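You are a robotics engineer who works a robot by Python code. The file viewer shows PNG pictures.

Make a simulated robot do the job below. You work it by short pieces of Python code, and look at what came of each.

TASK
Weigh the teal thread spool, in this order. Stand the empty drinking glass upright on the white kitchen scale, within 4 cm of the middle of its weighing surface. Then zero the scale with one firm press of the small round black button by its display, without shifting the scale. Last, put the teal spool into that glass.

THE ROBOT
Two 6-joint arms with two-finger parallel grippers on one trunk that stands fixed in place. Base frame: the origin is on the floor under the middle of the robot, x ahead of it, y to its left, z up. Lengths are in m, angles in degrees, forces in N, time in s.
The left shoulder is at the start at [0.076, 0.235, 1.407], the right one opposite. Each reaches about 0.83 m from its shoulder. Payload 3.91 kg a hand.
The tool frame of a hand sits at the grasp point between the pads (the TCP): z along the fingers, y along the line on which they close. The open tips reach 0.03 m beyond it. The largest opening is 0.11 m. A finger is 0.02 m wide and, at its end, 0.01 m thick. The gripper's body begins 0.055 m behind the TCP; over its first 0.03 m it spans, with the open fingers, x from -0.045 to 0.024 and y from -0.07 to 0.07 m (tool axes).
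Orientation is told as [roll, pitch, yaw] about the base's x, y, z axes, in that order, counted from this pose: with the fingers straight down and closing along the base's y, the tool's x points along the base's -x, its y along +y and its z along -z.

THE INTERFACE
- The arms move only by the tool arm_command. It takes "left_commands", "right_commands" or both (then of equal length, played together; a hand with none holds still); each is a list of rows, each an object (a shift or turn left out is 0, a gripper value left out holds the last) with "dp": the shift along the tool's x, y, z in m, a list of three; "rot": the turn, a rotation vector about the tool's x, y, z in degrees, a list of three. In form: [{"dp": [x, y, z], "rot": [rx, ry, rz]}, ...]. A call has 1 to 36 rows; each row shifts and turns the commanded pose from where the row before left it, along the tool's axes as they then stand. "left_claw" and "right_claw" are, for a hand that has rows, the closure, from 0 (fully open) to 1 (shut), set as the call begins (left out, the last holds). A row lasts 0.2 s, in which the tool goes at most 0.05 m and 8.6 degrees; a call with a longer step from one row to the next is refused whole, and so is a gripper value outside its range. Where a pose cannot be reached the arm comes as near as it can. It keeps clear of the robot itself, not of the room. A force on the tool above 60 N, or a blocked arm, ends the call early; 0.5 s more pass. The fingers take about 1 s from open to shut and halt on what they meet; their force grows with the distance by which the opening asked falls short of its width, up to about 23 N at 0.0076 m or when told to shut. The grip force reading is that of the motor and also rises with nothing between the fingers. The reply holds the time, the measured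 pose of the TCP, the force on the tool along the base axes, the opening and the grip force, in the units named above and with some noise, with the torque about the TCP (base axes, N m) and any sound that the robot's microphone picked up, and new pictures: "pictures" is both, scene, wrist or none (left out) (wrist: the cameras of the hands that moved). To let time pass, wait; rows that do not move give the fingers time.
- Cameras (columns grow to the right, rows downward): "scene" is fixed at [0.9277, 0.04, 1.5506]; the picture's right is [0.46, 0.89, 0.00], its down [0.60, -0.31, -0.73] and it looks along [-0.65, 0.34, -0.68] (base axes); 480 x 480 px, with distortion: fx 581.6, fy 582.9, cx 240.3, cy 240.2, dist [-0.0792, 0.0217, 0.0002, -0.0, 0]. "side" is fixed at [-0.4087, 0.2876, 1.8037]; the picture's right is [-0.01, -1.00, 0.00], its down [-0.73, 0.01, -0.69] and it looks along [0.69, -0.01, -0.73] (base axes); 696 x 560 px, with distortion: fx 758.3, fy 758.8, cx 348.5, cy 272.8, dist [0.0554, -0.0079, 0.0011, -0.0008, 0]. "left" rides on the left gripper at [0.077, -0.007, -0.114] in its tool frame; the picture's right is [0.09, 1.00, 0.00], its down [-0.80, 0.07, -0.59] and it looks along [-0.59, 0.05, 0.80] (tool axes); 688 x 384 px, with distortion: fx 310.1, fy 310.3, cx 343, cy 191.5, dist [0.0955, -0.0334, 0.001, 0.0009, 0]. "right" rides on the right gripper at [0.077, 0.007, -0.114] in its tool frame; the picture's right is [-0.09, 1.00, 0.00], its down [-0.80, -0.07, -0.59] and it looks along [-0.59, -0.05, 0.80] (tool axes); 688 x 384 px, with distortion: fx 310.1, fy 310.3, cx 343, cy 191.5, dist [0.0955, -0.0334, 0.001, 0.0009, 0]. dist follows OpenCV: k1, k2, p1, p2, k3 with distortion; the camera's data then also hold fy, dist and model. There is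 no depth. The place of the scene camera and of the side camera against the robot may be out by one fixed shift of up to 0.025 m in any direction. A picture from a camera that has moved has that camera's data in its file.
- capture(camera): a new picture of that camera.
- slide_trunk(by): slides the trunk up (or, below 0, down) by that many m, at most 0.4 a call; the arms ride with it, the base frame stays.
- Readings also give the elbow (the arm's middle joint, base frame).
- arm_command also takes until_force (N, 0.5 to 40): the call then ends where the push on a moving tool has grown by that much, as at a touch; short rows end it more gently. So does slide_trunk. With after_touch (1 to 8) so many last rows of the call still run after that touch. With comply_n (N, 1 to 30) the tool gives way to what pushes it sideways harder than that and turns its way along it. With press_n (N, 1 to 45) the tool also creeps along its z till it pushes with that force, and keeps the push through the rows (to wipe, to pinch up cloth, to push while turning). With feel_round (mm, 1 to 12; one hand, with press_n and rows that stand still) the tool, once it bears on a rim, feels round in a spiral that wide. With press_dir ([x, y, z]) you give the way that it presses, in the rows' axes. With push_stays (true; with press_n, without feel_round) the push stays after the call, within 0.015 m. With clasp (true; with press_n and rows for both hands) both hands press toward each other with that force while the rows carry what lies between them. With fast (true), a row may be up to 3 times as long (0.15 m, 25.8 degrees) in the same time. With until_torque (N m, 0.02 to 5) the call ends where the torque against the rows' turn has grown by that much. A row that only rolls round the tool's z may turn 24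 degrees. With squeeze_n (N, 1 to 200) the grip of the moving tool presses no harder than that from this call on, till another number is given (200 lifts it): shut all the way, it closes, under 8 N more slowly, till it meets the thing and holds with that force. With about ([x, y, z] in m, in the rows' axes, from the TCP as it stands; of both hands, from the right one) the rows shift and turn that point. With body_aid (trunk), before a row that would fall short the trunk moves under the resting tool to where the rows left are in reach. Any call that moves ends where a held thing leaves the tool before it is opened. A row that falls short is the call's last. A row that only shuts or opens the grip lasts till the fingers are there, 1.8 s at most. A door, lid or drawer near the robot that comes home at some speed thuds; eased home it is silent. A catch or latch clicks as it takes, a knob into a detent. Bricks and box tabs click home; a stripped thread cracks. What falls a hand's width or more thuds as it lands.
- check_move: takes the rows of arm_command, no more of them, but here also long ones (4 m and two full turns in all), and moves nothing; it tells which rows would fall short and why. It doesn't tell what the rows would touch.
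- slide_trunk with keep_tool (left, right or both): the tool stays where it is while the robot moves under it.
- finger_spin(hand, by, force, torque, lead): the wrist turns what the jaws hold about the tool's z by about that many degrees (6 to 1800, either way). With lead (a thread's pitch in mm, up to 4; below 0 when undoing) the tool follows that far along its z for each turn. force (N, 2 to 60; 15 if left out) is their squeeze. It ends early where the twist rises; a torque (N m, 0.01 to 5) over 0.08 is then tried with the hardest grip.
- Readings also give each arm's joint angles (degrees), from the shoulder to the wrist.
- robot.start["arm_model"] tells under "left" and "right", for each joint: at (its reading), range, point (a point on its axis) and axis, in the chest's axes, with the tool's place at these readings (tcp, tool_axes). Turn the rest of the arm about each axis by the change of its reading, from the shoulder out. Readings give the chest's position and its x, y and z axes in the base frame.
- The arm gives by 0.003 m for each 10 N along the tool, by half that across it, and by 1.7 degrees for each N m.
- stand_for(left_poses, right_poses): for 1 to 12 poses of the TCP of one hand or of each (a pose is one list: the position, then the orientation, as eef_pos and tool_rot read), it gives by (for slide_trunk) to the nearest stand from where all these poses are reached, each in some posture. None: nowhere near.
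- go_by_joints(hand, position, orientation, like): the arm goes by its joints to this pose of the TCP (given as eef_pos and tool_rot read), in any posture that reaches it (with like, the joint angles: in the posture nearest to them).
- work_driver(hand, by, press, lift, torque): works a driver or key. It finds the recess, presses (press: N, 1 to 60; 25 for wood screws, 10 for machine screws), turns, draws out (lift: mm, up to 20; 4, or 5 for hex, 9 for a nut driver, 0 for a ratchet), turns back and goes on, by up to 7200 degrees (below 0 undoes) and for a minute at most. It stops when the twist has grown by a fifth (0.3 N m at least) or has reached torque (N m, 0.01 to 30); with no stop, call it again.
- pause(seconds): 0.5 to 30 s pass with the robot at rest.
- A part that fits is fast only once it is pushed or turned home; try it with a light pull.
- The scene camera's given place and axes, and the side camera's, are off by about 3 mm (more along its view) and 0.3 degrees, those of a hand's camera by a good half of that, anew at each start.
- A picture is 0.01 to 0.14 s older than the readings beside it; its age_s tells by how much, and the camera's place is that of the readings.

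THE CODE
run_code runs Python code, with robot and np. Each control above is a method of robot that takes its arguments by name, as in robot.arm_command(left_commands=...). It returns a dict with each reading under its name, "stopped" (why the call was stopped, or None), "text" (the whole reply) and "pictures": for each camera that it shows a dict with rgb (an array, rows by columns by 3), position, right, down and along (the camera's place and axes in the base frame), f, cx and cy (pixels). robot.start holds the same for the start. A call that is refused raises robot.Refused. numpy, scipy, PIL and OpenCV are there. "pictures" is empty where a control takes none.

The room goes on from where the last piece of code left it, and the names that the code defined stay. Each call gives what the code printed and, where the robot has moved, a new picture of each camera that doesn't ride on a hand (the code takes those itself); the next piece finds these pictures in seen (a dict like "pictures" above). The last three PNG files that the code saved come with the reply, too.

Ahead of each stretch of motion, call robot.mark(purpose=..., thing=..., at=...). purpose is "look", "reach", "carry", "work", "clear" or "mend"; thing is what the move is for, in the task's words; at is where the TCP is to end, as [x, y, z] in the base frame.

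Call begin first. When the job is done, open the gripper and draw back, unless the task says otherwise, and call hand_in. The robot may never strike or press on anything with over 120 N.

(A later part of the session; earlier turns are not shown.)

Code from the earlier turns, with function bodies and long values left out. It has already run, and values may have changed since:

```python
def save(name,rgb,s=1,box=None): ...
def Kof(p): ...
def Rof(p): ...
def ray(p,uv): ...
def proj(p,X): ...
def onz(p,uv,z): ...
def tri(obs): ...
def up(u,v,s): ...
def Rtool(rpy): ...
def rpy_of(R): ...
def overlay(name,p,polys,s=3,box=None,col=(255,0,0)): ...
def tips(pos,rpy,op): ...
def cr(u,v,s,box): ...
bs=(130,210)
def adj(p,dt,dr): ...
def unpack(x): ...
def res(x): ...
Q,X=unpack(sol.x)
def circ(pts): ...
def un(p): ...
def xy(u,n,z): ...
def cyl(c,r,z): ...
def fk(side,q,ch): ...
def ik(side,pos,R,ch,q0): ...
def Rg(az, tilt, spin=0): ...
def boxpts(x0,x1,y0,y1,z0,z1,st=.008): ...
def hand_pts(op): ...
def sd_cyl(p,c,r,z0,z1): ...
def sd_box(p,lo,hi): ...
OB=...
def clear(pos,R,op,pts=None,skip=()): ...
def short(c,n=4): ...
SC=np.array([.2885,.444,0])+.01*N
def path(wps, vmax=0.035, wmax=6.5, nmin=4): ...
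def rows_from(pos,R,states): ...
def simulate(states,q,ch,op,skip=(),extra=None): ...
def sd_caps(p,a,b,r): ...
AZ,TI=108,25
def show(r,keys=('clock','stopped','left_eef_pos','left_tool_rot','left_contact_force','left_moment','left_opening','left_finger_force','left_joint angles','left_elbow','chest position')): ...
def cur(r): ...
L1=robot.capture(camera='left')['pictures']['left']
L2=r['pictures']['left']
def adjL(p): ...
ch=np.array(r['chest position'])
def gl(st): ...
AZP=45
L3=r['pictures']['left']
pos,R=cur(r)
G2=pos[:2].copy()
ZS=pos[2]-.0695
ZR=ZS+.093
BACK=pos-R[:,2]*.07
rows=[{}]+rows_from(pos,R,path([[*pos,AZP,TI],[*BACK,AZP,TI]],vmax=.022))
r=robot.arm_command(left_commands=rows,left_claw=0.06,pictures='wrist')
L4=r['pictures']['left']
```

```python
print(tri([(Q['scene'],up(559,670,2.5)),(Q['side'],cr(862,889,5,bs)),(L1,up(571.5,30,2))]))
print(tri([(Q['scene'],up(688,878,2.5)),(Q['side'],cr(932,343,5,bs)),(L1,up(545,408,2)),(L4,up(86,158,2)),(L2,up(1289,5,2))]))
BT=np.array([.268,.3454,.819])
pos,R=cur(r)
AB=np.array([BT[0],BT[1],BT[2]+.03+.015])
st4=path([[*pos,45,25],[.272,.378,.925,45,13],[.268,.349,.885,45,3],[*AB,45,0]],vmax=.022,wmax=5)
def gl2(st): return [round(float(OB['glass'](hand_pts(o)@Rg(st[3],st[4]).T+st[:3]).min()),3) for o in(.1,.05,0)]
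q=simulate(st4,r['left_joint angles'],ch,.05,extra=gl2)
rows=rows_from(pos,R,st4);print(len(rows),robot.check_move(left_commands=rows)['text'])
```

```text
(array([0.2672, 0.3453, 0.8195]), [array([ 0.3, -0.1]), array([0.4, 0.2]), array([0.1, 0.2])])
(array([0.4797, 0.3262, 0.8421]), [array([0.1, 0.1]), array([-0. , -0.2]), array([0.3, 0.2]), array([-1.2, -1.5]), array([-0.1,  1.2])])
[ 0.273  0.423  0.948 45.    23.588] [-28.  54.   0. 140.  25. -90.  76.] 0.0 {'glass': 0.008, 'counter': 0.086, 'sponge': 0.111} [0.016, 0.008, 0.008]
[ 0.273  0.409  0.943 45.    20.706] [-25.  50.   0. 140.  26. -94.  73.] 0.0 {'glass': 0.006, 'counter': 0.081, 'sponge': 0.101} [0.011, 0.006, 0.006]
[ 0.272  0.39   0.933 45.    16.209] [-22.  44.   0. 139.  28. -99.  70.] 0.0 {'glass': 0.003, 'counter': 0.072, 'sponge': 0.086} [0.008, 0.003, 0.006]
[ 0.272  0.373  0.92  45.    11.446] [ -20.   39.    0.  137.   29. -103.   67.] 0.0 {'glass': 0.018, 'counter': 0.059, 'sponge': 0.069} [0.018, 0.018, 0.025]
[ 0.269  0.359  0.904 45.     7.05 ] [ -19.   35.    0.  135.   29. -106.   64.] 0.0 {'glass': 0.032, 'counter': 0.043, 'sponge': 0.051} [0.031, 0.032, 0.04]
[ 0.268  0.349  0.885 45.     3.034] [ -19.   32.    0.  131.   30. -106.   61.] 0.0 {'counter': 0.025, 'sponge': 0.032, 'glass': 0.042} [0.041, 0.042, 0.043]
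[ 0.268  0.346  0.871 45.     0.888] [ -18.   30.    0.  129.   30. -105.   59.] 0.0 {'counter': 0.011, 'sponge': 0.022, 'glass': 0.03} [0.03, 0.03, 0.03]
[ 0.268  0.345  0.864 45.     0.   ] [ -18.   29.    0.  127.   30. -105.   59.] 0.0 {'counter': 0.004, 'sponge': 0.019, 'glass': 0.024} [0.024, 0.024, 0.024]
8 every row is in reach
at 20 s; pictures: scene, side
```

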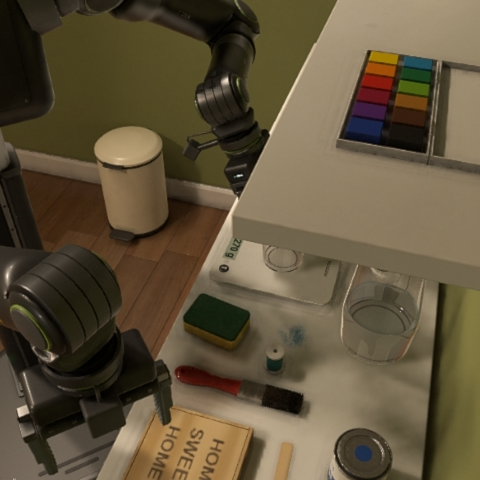

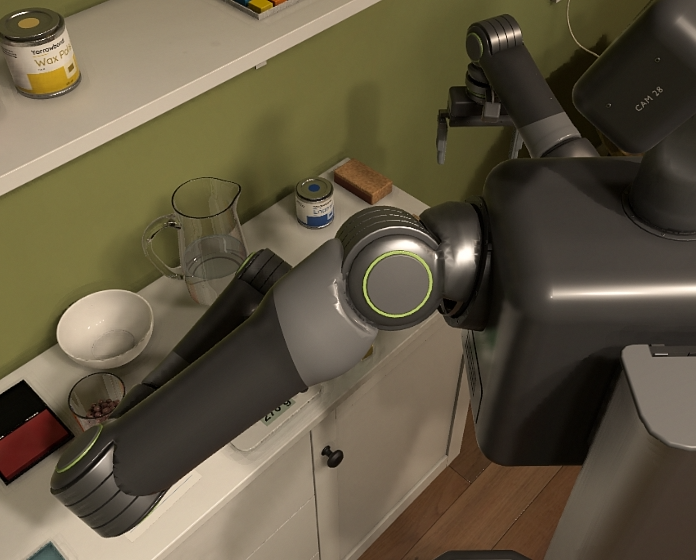

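```python
BT=np.array([.2675,.3453,.819]);AB=np.array([BT[0],BT[1],BT[2]+.03+.015])
st4=path([[*pos,45,25],[.271,.402,.957,45,17],[.269,.368,.94,45,11],[.2675,.348,.895,45,4],[*AB,45,0]],vmax=.022,wmax=5)
q=simulate(st4,r['left_joint angles'],ch,.05,extra=gl2)
rows=rows_from(pos,R,st4);print(len(rows),robot.check_move(left_commands=rows)['text'])
```

```text
[ 0.273  0.425  0.952 45.    23.532] [-28.  56.   0. 140.  26. -89.  78.] 0.0 {'glass': 0.012, 'counter': 0.09, 'sponge': 0.115} [0.02, 0.012, 0.012]
[ 0.272  0.416  0.956 45.    20.595] [-26.  56.   0. 141.  30. -92.  78.] 0.0 {'glass': 0.016, 'counter': 0.094, 'sponge': 0.115} [0.022, 0.016, 0.015]
[ 0.271  0.398  0.957 45.    16.27 ] [-23.  54.   0. 142.  34. -97.  77.] 0.0 {'glass': 0.021, 'counter': 0.095, 'sponge': 0.109} [0.023, 0.021, 0.021]
[ 0.27   0.381  0.95  45.    13.339] [ -20.   47.    0.  142.   34. -103.   74.] 0.0 {'glass': 0.019, 'counter': 0.088, 'sponge': 0.098} [0.021, 0.019, 0.022]
[ 0.269  0.366  0.937 45.    10.384] [ -19.   41.    0.  140.   32. -107.   70.] 0.0 {'glass': 0.025, 'counter': 0.076, 'sponge': 0.083} [0.025, 0.025, 0.033]
[ 0.268  0.356  0.921 45.     7.553] [ -18.   37.    0.  138.   31. -108.   67.] 0.0 {'glass': 0.035, 'counter': 0.06, 'sponge': 0.065} [0.034, 0.035, 0.044]
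[ 0.268  0.349  0.902 45.     5.029] [ -18.   33.    0.  135.   30. -108.   63.] 0.0 {'counter': 0.042, 'glass': 0.042, 'sponge': 0.047} [0.04, 0.042, 0.05]
[ 0.268  0.346  0.883 45.     2.418] [ -18.   31.    0.  131.   29. -106.   61.] 0.0 {'counter': 0.023, 'sponge': 0.03, 'glass': 0.042} [0.042, 0.042, 0.042]
[ 0.268  0.345  0.87  45.     0.784] [ -18.   30.    0.  128.   30. -105.   59.] 0.0 {'counter': 0.01, 'sponge': 0.022, 'glass': 0.03} [0.03, 0.03, 0.03]
[ 0.268  0.345  0.864 45.     0.   ] [ -18.   29.    0.  127.   30. -105.   59.] 0.0 {'counter': 0.004, 'sponge': 0.019, 'glass': 0.024} [0.024, 0.024, 0.024]
10 every row is in reach
at 20 s; pictures: scene, side
```

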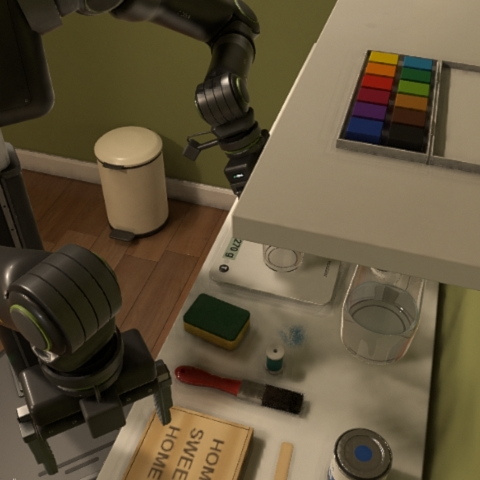

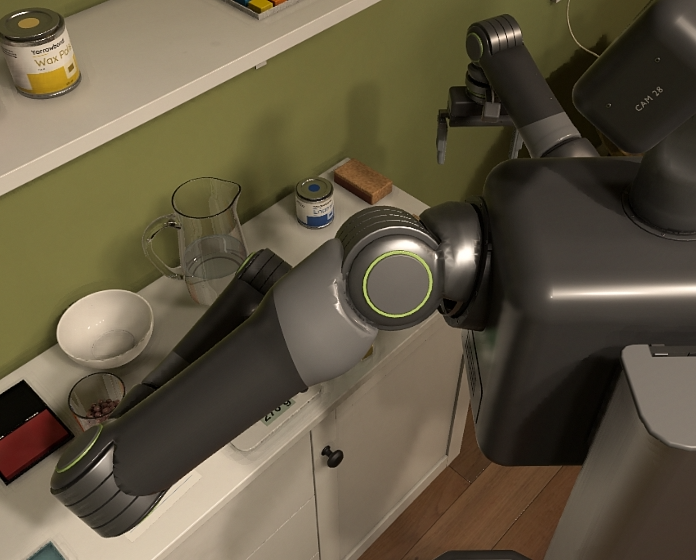

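```python
robot.mark(purpose='reach',thing='small round black button on the scale',at=AB.tolist())
r=robot.arm_command(left_commands=rows,left_claw=1.0,squeeze_n=200,pictures='wrist'); show(r)
L5=r['pictures']['left'];pos,R=cur(r)
overlay('b.png',L5,[cyl(G2,.0393,ZR),cyl(G2,.034,ZS),cyl(BT,.009,BT[2])]+tips(pos,r['left_tool_rot'],0),2)
Sx=dict(Q['scene']);Sx['rgb']=robot.capture(camera='scene')['pictures']['scene']['rgb']
overlay('a.png',Sx,[cyl(BT,.009,BT[2])]+tips(pos,r['left_tool_rot'],0),7,(180,200,330,320))
```

```text
{'clock': 22.6, 'stopped': None, 'left_eef_pos': [0.2684, 0.3464, 0.8629], 'left_tool_rot': [0.0, 0.2, 45.0], 'left_contact_force': [0.7, 0.4, 0.0], 'left_moment': [-0.01, 0.01, 0.0], 'left_opening': 0.0, 'left_finger_force': 18.6, 'left_joint angles': [-18.5, 28.9, 0.0, 127.6, 29.1, -105.0, 58.5], 'left_elbow': [-0.0175, 0.401, 0.9935], 'chest position': [0.0049, 0.0028, 1.2917]}
at 23 s; pictures: scene, side, b.png, a.png
```

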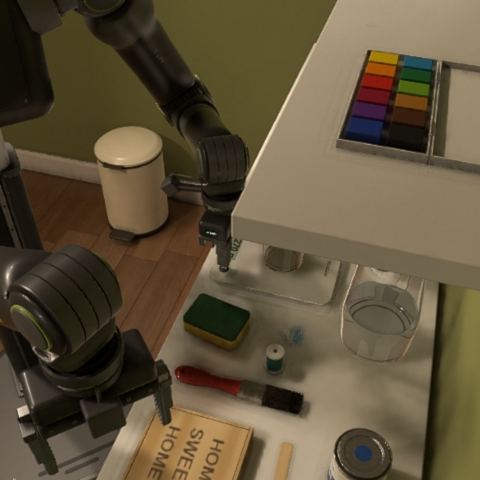

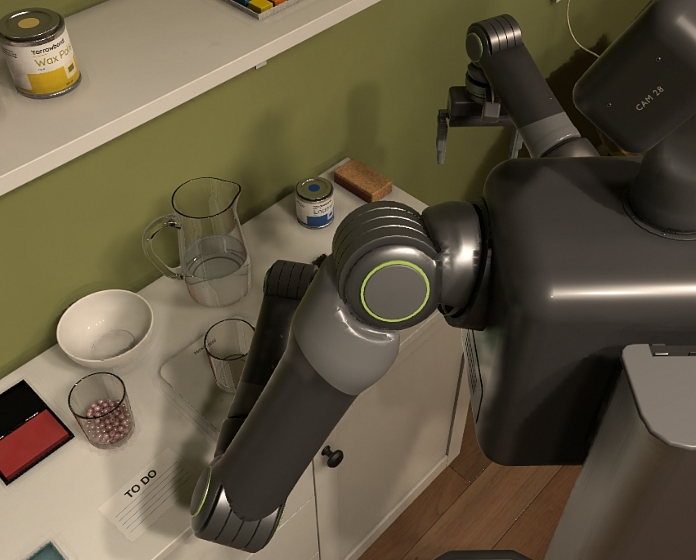

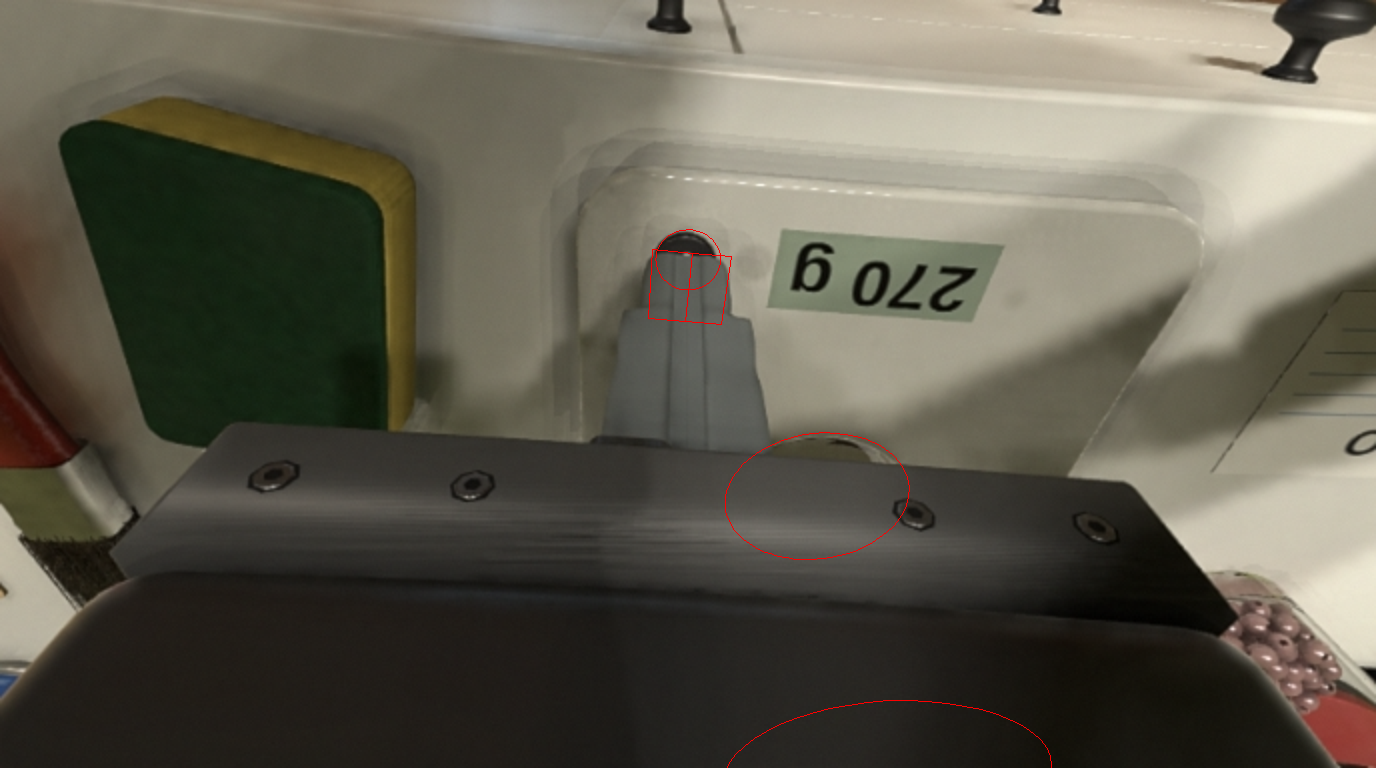

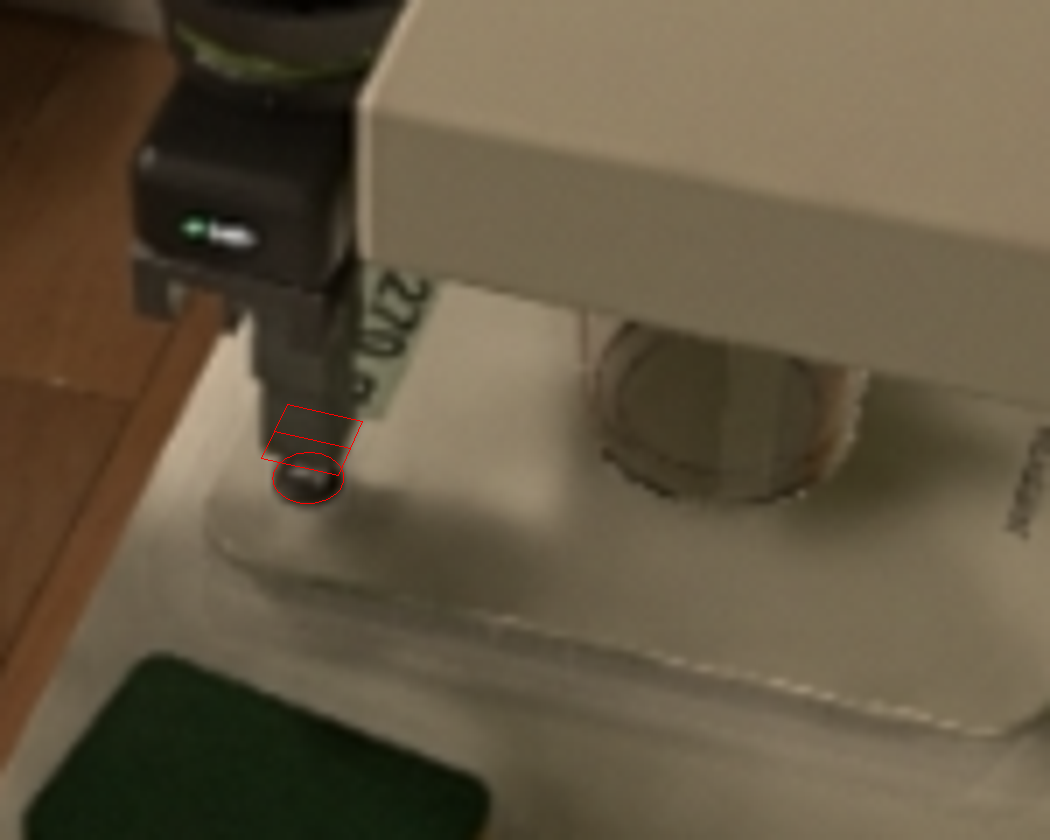

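```python
pos,R=cur(r)
robot.mark(purpose='work',thing='small round black button on the scale',at=[BT[0],BT[1],BT[2]+.028])
def wd(v): return {'dp':(R.T@np.array(v,float)).tolist()}
rows=[wd([-.0004,-.0005,-.004]),wd([-.0004,-.0005,-.004]),wd([0,0,-.003])]+[wd([0,0,-.0015]) for _ in range(9)]+[wd([0,0,0]),wd([0,0,.007]),wd([0,0,.012])]
r=robot.arm_command(left_commands=rows,until_force=8,after_touch=3,pictures='wrist'); print(r['text'])
save('b.png',r['pictures']['left']['rgb'],2)
```

```text
clock: 26.6
left_eef_pos: [0.2693, 0.3448, 0.8659]
left_tool_rot: [0.0, 0.1, 45.0]
left_contact_force: [0.3, 0.2, 0.4]
left_moment: [-0.02, 0.01, -0.01]
left_opening: 0.0
left_finger_force: 17.7
left_joint angles: [-18.3, 28.9, 0.0, 128.1, 29.2, -105.7, 58.8]
left_elbow: [-0.0147, 0.4002, 0.9965]
right_eef_pos: [0.5981, 0.052, 1.0339]
right_tool_rot: [-0.1, 0.2, -0.1]
right_contact_force: [-0.8, 0.3, -0.5]
right_moment: [0.02, 0.01, -0.03]
right_opening: 0.1098
right_finger_force: 0.0
right_joint angles: [58.9, -19.9, 0.0, 58.7, -4.9, -114.8, 26.9]
right_elbow: [0.3514, -0.074, 1.1242]
left joints allow a turn about the tool's z of: [230.0, -110.0]
a touch in row 9; it went on from row 13
trunk travel left (down, up): [-0.786, 0.154]
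chest position: [0.0048, 0.0028, 1.2917]
chest axes: [[1.0, 0.0, -0.0031], [0.0, 1.0, -0.002], [0.0031, 0.002, 1.0]]
heard: click
at 27 s; pictures: scene, side, b.png
```

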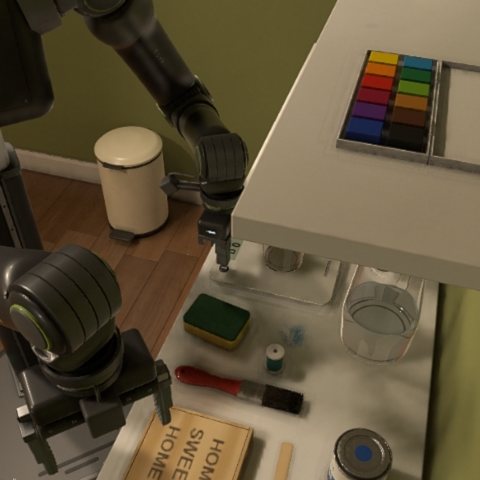

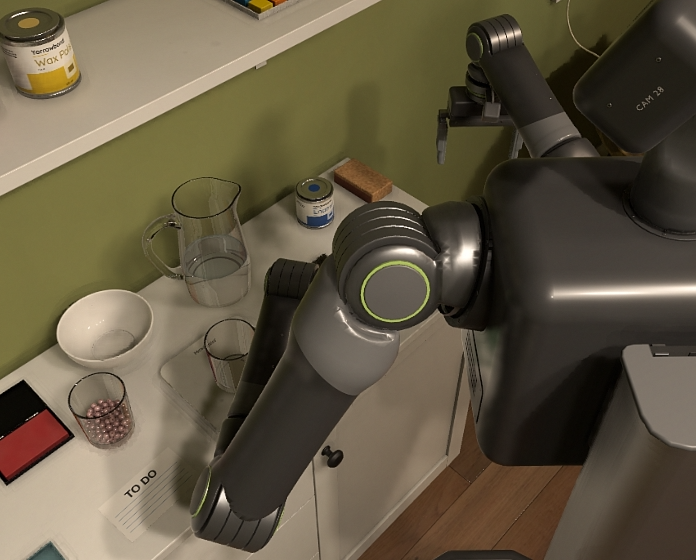

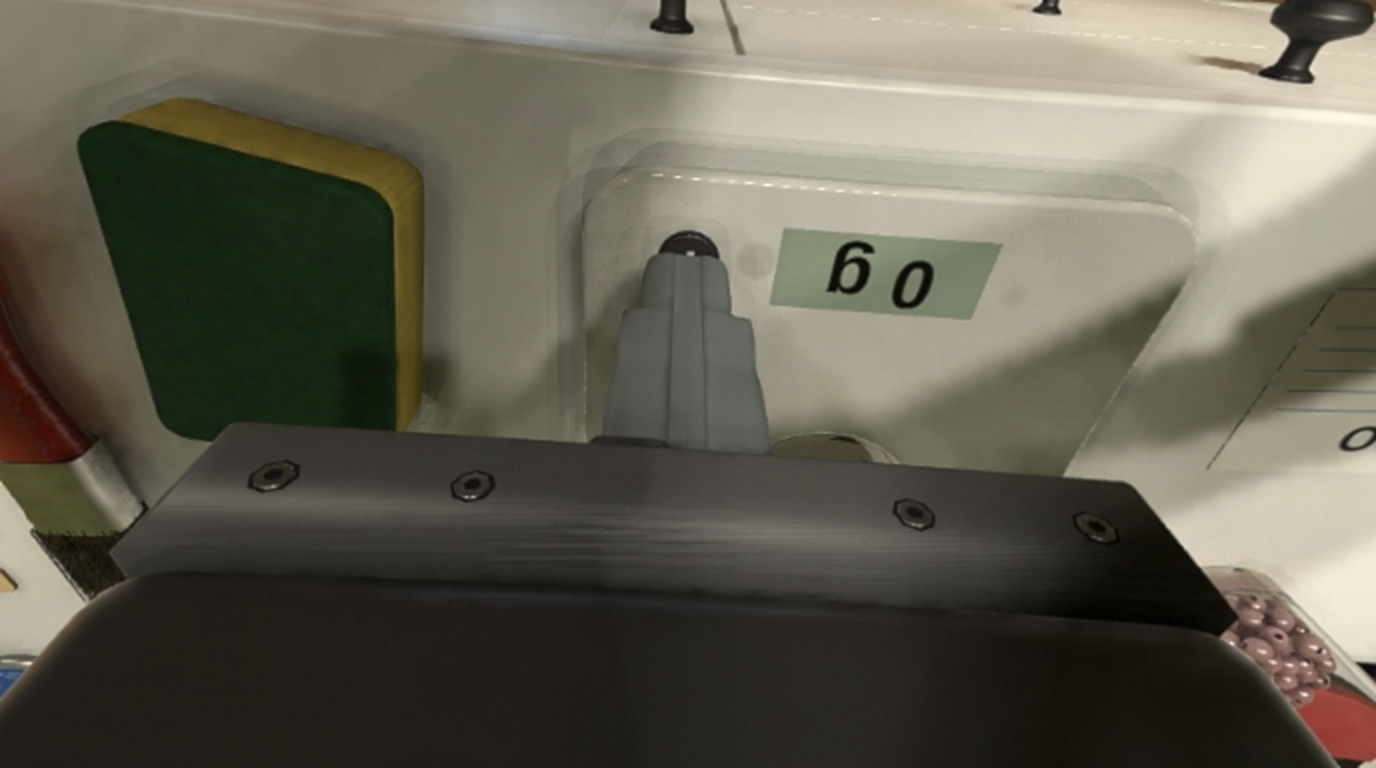

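```python
pos5=np.array([0.2684, 0.3464, 0.8629]);R5=Rtool([0,.2,45])
def intool(uv,x):
    o,d=ray(L5,uv);o=R5.T@(o-pos5);d=R5.T@d;return o+d*(x-o[0])/d[0]
for uv in [(655,254),(720,258),(645,272),(729,275),(642,308),(731,312),(623,315),(751,321),(603,432),(770,444),(592,438)]: print(uv,intool(up(*uv,2),.01))
SP=np.array([.4795,.326])
overlay('a.png',L4,[cyl(SP,.014,.842),cyl(SP,.014,.798)],8,(0,0,120,120))
overlay('b.png',Q['side'],[cyl(SP,.014,.842),cyl(SP,.014,.798)],16,(290,260,345,315))
overlay('c.png',L3,[cyl([.2954,.4521],.032,.8275+.011),cyl([.2954,.4521],.0375,.9205)],5,(220,0,470,240))
```

```text
(655, 254) [ 0.01   -0.0092  0.0278]
(720, 258) [0.01   0.007  0.0285]
(645, 272) [ 0.01   -0.0112  0.0176]
(729, 275) [0.01   0.0088 0.0195]
(642, 308) [ 0.01   -0.0109  0.0007]
(731, 312) [0.01   0.0083 0.0019]
(623, 315) [ 0.01   -0.0147 -0.0028]
(751, 321) [ 0.01    0.0124 -0.0012]
(603, 432) [ 0.01   -0.0149 -0.0399]
(770, 444) [ 0.01    0.0123 -0.0401]
(592, 438) [ 0.01   -0.0164 -0.0415]
at 27 s; pictures: a.png, b.png, c.png
```

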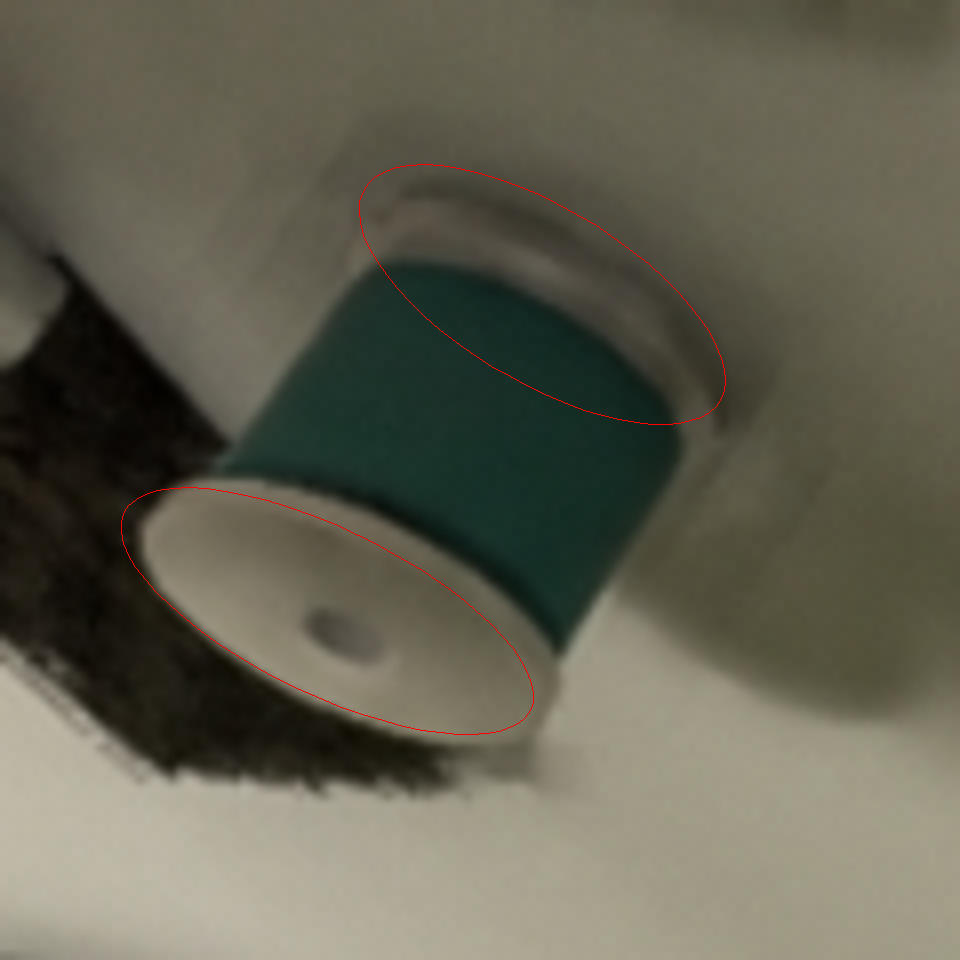

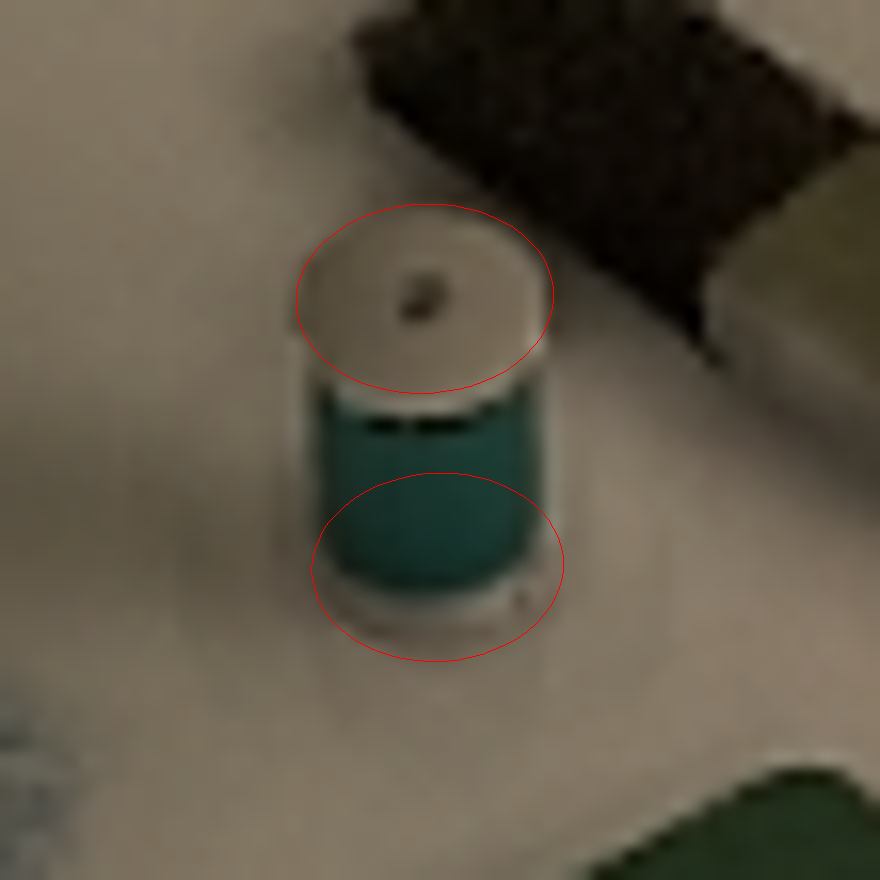

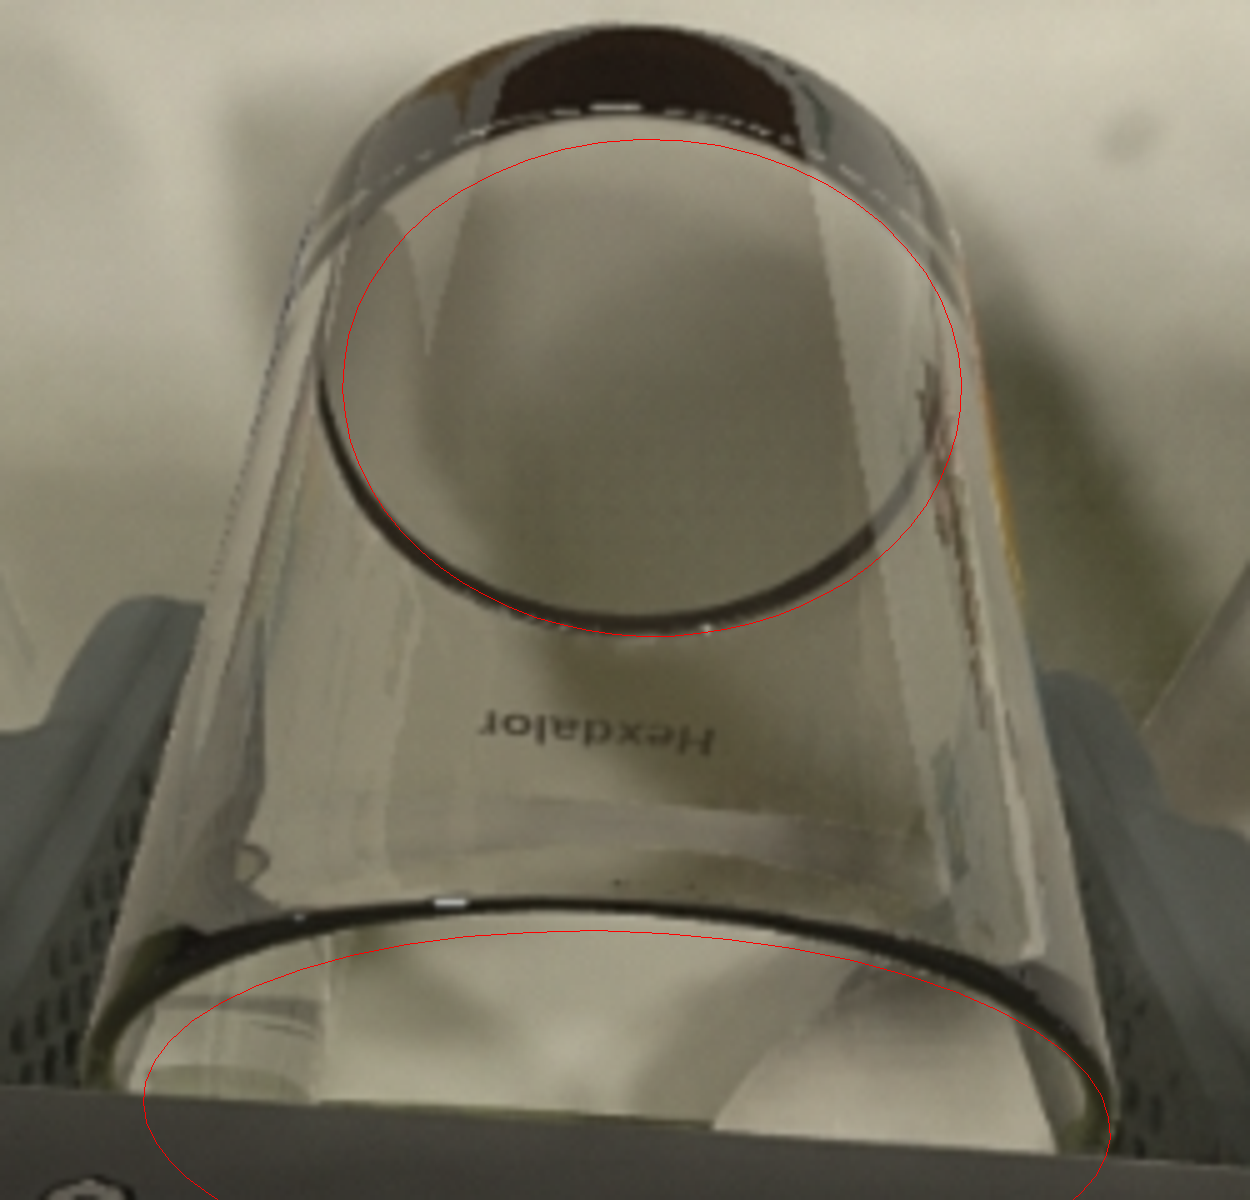

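```python
pos,R=cur(r)
OB['counter']=lambda p:sd_box(p,(-1,.385,0),(.43,.81,.80))
OB['scale']=lambda p:sd_box(p,(-.195,.408,.79),(-.022,.63,.82))
OB['brush']=lambda p:sd_box(p,(.15,.42,.79),(.20,.64,.818))
SPG=np.array([SP[0],SP[1],.850]);SPA=SPG+[0,0,.034]
st5=path([[*pos,45,0],[.32,.338,.888,45,5],[.42,.329,.897,45,6],[*SPA,45,0]],vmax=.033,wmax=5)
q=simulate(st5,r['left_joint angles'],ch,.05)
rows=rows_from(pos,R,st5);print(len(rows),robot.check_move(left_commands=rows)['text'])
```

```text
[ 0.278  0.343  0.871 45.     1.205] [ -17.   29.    0.  128.   28. -106.   59.] 0.0 {'sponge': 0.015, 'scale': 0.021, 'glass': 0.031} 
[ 0.297  0.341  0.88  45.     3.441] [ -13.   27.    0.  128.   26. -109.   58.] 0.0 {'sponge': 0.02, 'scale': 0.03, 'glass': 0.034} 
[ 0.326  0.337  0.889 45.     5.122] [  -8.   25.    0.  126.   23. -112.   57.] 0.0 {'sponge': 0.028, 'scale': 0.038, 'glass': 0.039} 
[ 0.357  0.334  0.893 45.     5.603] [  -3.   23.    0.  122.   21. -113.   56.] 0.0 {'sponge': 0.032, 'scale': 0.043, 'glass': 0.047} 
[ 0.388  0.331  0.896 45.     5.894] [   2.   22.    0.  118.   19. -114.   55.] 0.0 {'sponge': 0.035, 'spool': 0.05, 'scale': 0.053} 
[ 0.419  0.329  0.897 45.     6.   ] [   7.   21.    0.  113.   18. -114.   53.] 0.0 {'spool': 0.029, 'sponge': 0.036, 'counter': 0.066} 
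[ 0.45   0.327  0.893 45.     4.078] [  11.   20.    0.  106.   19. -113.   52.] 0.0 {'spool': 0.02, 'sponge': 0.039, 'brush': 0.052} 
[ 0.47   0.326  0.887 45.     1.426] [  15.   20.    0.  100.   21. -112.   52.] 0.0 {'spool': 0.015, 'brush': 0.041, 'sponge': 0.043} 
[ 0.48   0.326  0.884 45.     0.   ] [  17.   20.    0.   96.   22. -112.   52.] 0.0 {'spool': 0.015, 'brush': 0.036, 'sponge': 0.046} 
9 every row is in reach
at 27 s; pictures: scene, side
```

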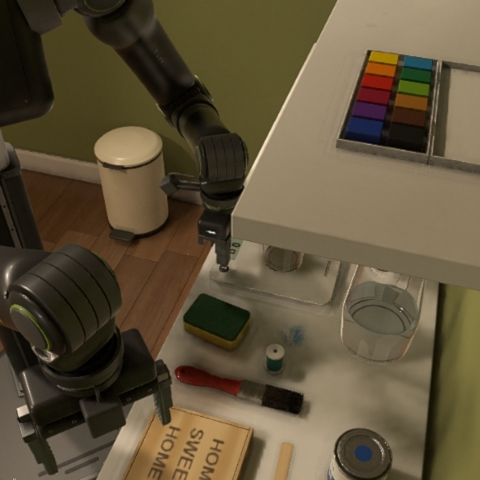

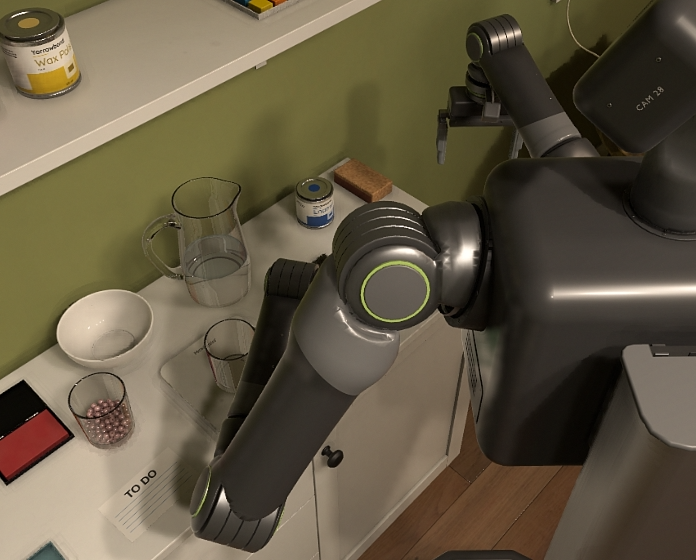

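```python
robot.mark(purpose='reach',thing='teal thread spool',at=SPG.tolist())
r=robot.arm_command(left_commands=rows,left_claw=0.55,pictures='wrist'); show(r)
L6=r['pictures']['left'];pos,R=cur(r)
overlay('b.png',L6,[cyl(SP,.0135,.842),cyl(SP,.0135,.80),np.array([[*SP,.842]])]+tips(pos,r['left_tool_rot'],r['left_opening']),5,(240,30,450,230))
```

```text
{'clock': 28.9, 'stopped': None, 'left_eef_pos': [0.4789, 0.3253, 0.8852], 'left_tool_rot': [0.0, 0.1, 45.0], 'left_contact_force': [1.5, -0.5, -0.7], 'left_moment': [0.02, 0.01, -0.04], 'left_opening': 0.0496, 'left_finger_force': 0.0, 'left_joint angles': [16.1, 20.2, 0.0, 97.9, 21.6, -112.8, 52.1], 'left_elbow': [0.1996, 0.3516, 0.9832], 'chest position': [0.0063, 0.0028, 1.2916]}
at 29 s; pictures: scene, side, b.png
```

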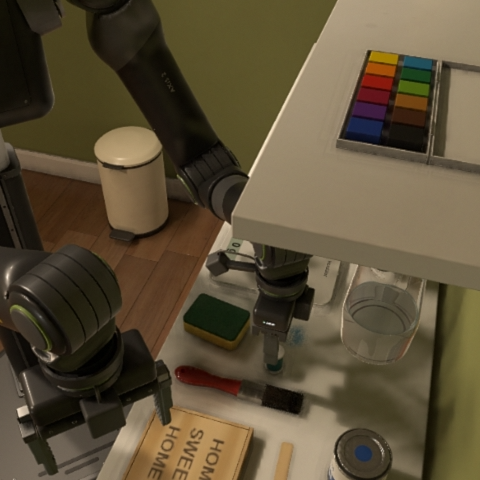

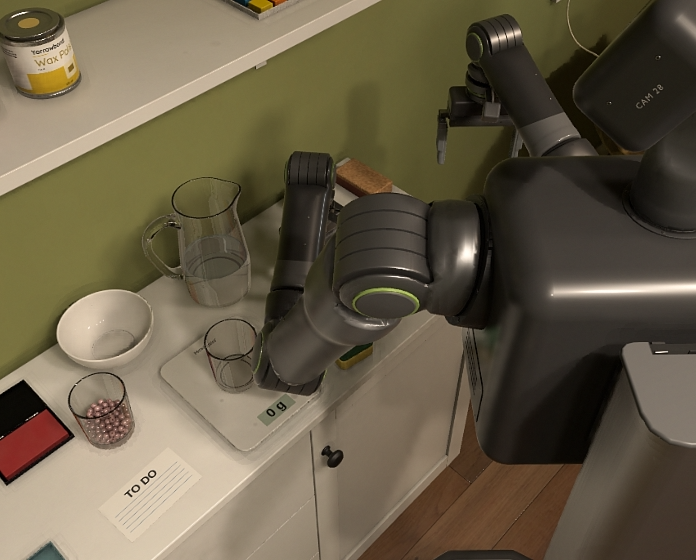

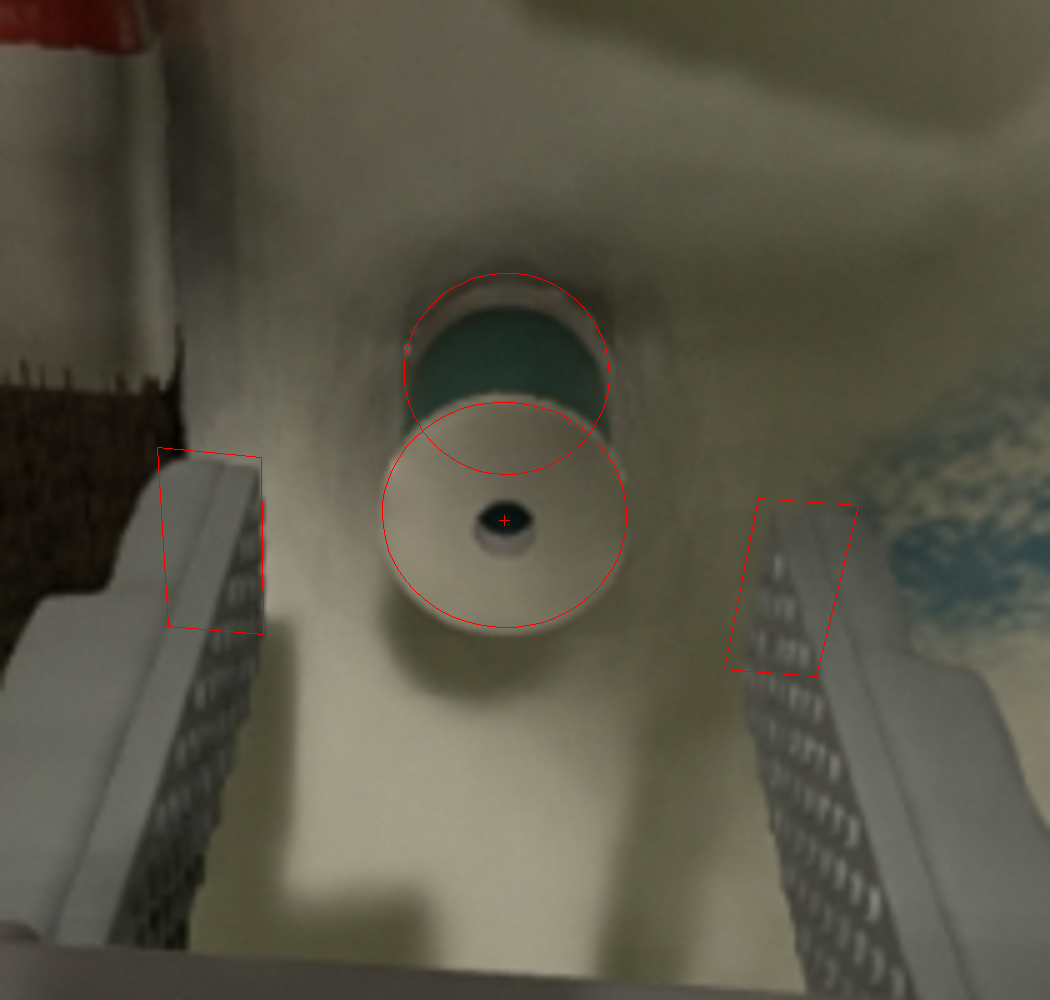

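```python
pos,R=cur(r)
rows=rows_from(pos,R,path([[*pos,45,0],[*SPG,45,0]],vmax=.015))
r=robot.arm_command(left_commands=rows); show(r)
if r['stopped'] is None and np.linalg.norm(r['left_contact_force'])<3:
    r=robot.arm_command(left_commands=[{}],left_claw=1.0,squeeze_n=10,pictures='wrist'); show(r)
    L7=r['pictures']['left'];pos,R=cur(r);pos7=pos.copy()
    overlay('b.png',L7,[cyl(SP,.0135,.842),cyl(SP,.0135,.80),np.array([[*SP,.842]])]+tips(pos,r['left_tool_rot'],r['left_opening']),5,(240,30,450,230))
```

```text
{'clock': 30.2, 'stopped': None, 'left_eef_pos': [0.4782, 0.3262, 0.8497], 'left_tool_rot': [0.0, 0.1, 45.0], 'left_contact_force': [0.4, -0.7, 0.4], 'left_moment': [0.02, 0.02, 0.0], 'left_opening': 0.0496, 'left_finger_force': 0.2, 'left_joint angles': [14.8, 18.4, 0.0, 92.8, 19.0, -106.7, 49.7], 'left_elbow': [0.1963, 0.3397, 0.976], 'chest position': [0.0062, 0.0028, 1.2916]}
{'clock': 32.6, 'stopped': None, 'left_eef_pos': [0.4786, 0.3271, 0.8495], 'left_tool_rot': [0.1, 0.2, 45.0], 'left_contact_force': [0.1, 0.4, -0.3], 'left_moment': [-0.01, 0.01, 0.02], 'left_opening': 0.0273, 'left_finger_force': 8.4, 'left_joint angles': [14.7, 18.5, 0.0, 93.0, 19.1, -106.9, 49.7], 'left_elbow': [0.1914, 0.3449, 0.9749], 'chest position': [0.0062, 0.0028, 1.2916]}
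at 33 s; pictures: scene, side, b.png
```

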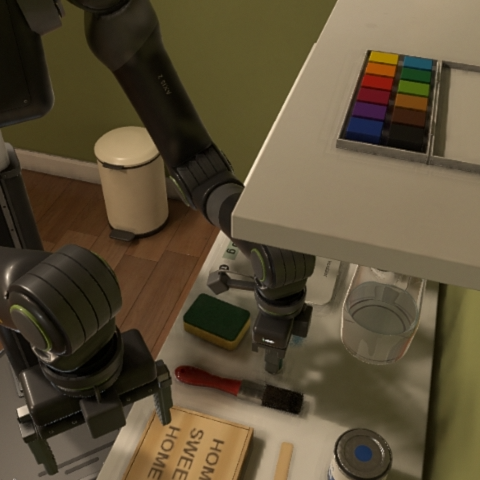

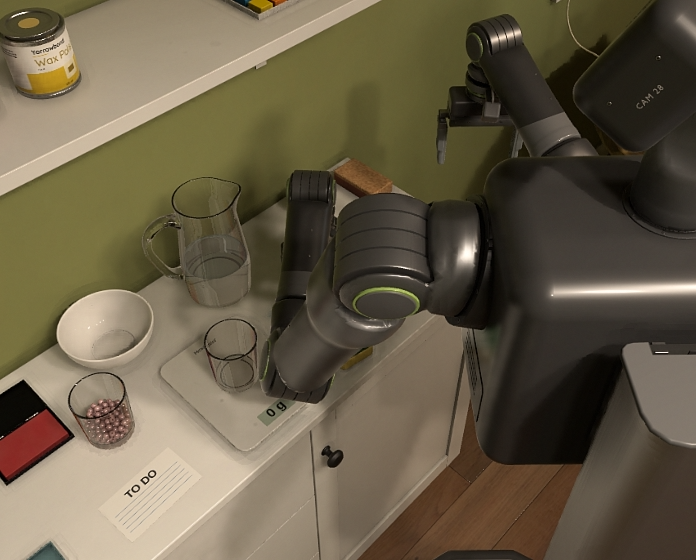

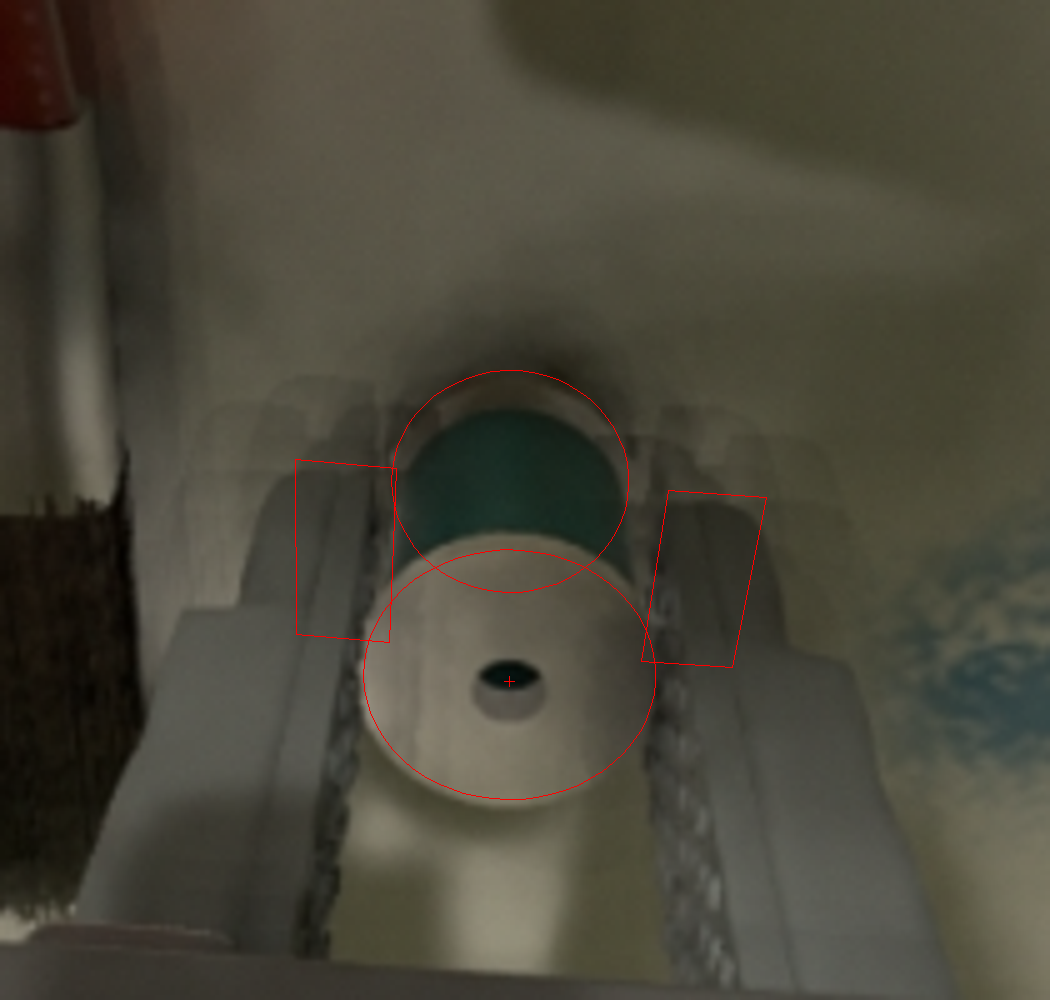

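```python
pos,R=cur(r)
# refine the glass's place on the scale from the fixed side camera and the wrist picture after release
Sd=dict(Q['side']);Sd['rgb']=robot.capture(camera='side')['pictures']['side']['rgb']
overlay('a.png',Sd,[cyl(G2,.0393,ZR+.001),cyl(G2,.034,ZS+.002)],10,(190,305,280,405))
rimL=[up(u,v,2) for u,v in [(545,272),(570,222),(625,196),(690,191),(760,210),(805,248),(817,288),(790,335),(730,358),(660,358),(595,337),(558,305)]]
for z in (.906,.9085,.911): print(z,circ(np.array([onz(L4,uv,z) for uv in rimL])))
print(G2)
OV=np.array([G2[0],G2[1],.975])
spp=np.vstack([cyl((0,0),.014,z) for z in(.008,.03,.05)])
def sp2(st):
    p=spp@Rg(st[3],st[4]).T+st[:3]; return short({k:OB[k](p).min() for k in('jug','glass','sponge','scale','brush')},1)
st6=path([[*pos,45,0],[.468,.335,.885,45,3],[.405,.395,.945,45,12],[.345,.432,.98,45,5],[*OV,45,0]],vmax=.03,wmax=5)
q=simulate(st6,r['left_joint angles'],ch,.0273,skip=('spool',),extra=sp2)
rows=rows_from(pos,R,st6);print(len(rows),robot.check_move(left_commands=rows)['text'])
```

```text
0.906 (array([0.2996, 0.456 ]), np.float64(0.04093954220888617), np.float64(0.0005760902814710363))
0.9085 (array([0.2973, 0.4536]), np.float64(0.04004016738004843), np.float64(0.0005634345195757922))
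0.911 (array([0.295 , 0.4511]), np.float64(0.03914079255120575), np.float64(0.000550778757680568))
[0.2949 0.453 ]
[ 0.477  0.328  0.859 45.     0.683] [  15.   19.    0.   94.   20. -108.   50.] 0.0 {'brush': 0.022, 'counter': 0.028, 'sponge': 0.039} {'brush': 0.029}
[ 0.472  0.332  0.876 45.     2.115] [  14.   20.    0.   98.   20. -110.   51.] 0.0 {'brush': 0.038, 'sponge': 0.042, 'counter': 0.046} {'sponge': 0.036}
[ 0.46   0.343  0.899 45.     4.891] [  13.   23.    0.  104.   21. -112.   53.] 0.0 {'sponge': 0.055, 'jug': 0.057, 'brush': 0.065} {'sponge': 0.041}
[ 0.444  0.359  0.915 45.     8.012] [  10.   26.    0.  110.   23. -113.   54.] 0.0 {'jug': 0.051, 'sponge': 0.068, 'glass': 0.072} {'sponge': 0.053}
[ 0.427  0.376  0.929 45.    10.585] [   7.   31.    0.  115.   25. -112.   57.] 0.0 {'jug': 0.049, 'spout': 0.078, 'glass': 0.08} {'sponge': 0.064}
[ 0.408  0.392  0.942 45.    11.957] [   4.   37.    0.  119.   30. -111.   60.] 0.0 {'jug': 0.051, 'glass': 0.064, 'spout': 0.084} {'jug': 0.062}
[ 0.389  0.406  0.957 45.    11.051] [   2.   44.    0.  122.   38. -109.   65.] 0.0 {'glass': 0.045, 'jug': 0.054, 'shelf': 0.09} {'glass': 0.055}
[ 0.369  0.419  0.972 45.     8.31 ] [  -1.   53.    0.  124.   49. -106.   70.] 0.0 {'glass': 0.037, 'jug': 0.059, 'shelf': 0.073} {'glass': 0.033}
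[ 0.346  0.431  0.98  45.     5.111] [ -6.  62.   0. 124.  58. -99.  73.] 0.0 {'glass': 0.041, 'shelf': 0.064, 'jug': 0.07} {'glass': 0.021}
[ 0.321  0.443  0.979 45.     2.485] [-13.  71.   0. 125.  65. -89.  74.] 0.0 {'glass': 0.04, 'shelf': 0.064, 'jug': 0.086} {'glass': 0.02}
[ 0.303  0.45   0.977 45.     0.811] [-18.  77.   0. 125.  69. -82.  75.] 0.0 {'glass': 0.038, 'shelf': 0.066, 'jug': 0.098} {'glass': 0.018}
[ 0.295  0.453  0.975 45.     0.   ] [-21.  79.   0. 125.  70. -79.  75.] 0.0 {'glass': 0.036, 'shelf': 0.069, 'jug': 0.105} {'glass': 0.016}
12 every row is in reach
at 33 s; pictures: scene, side, a.png
```

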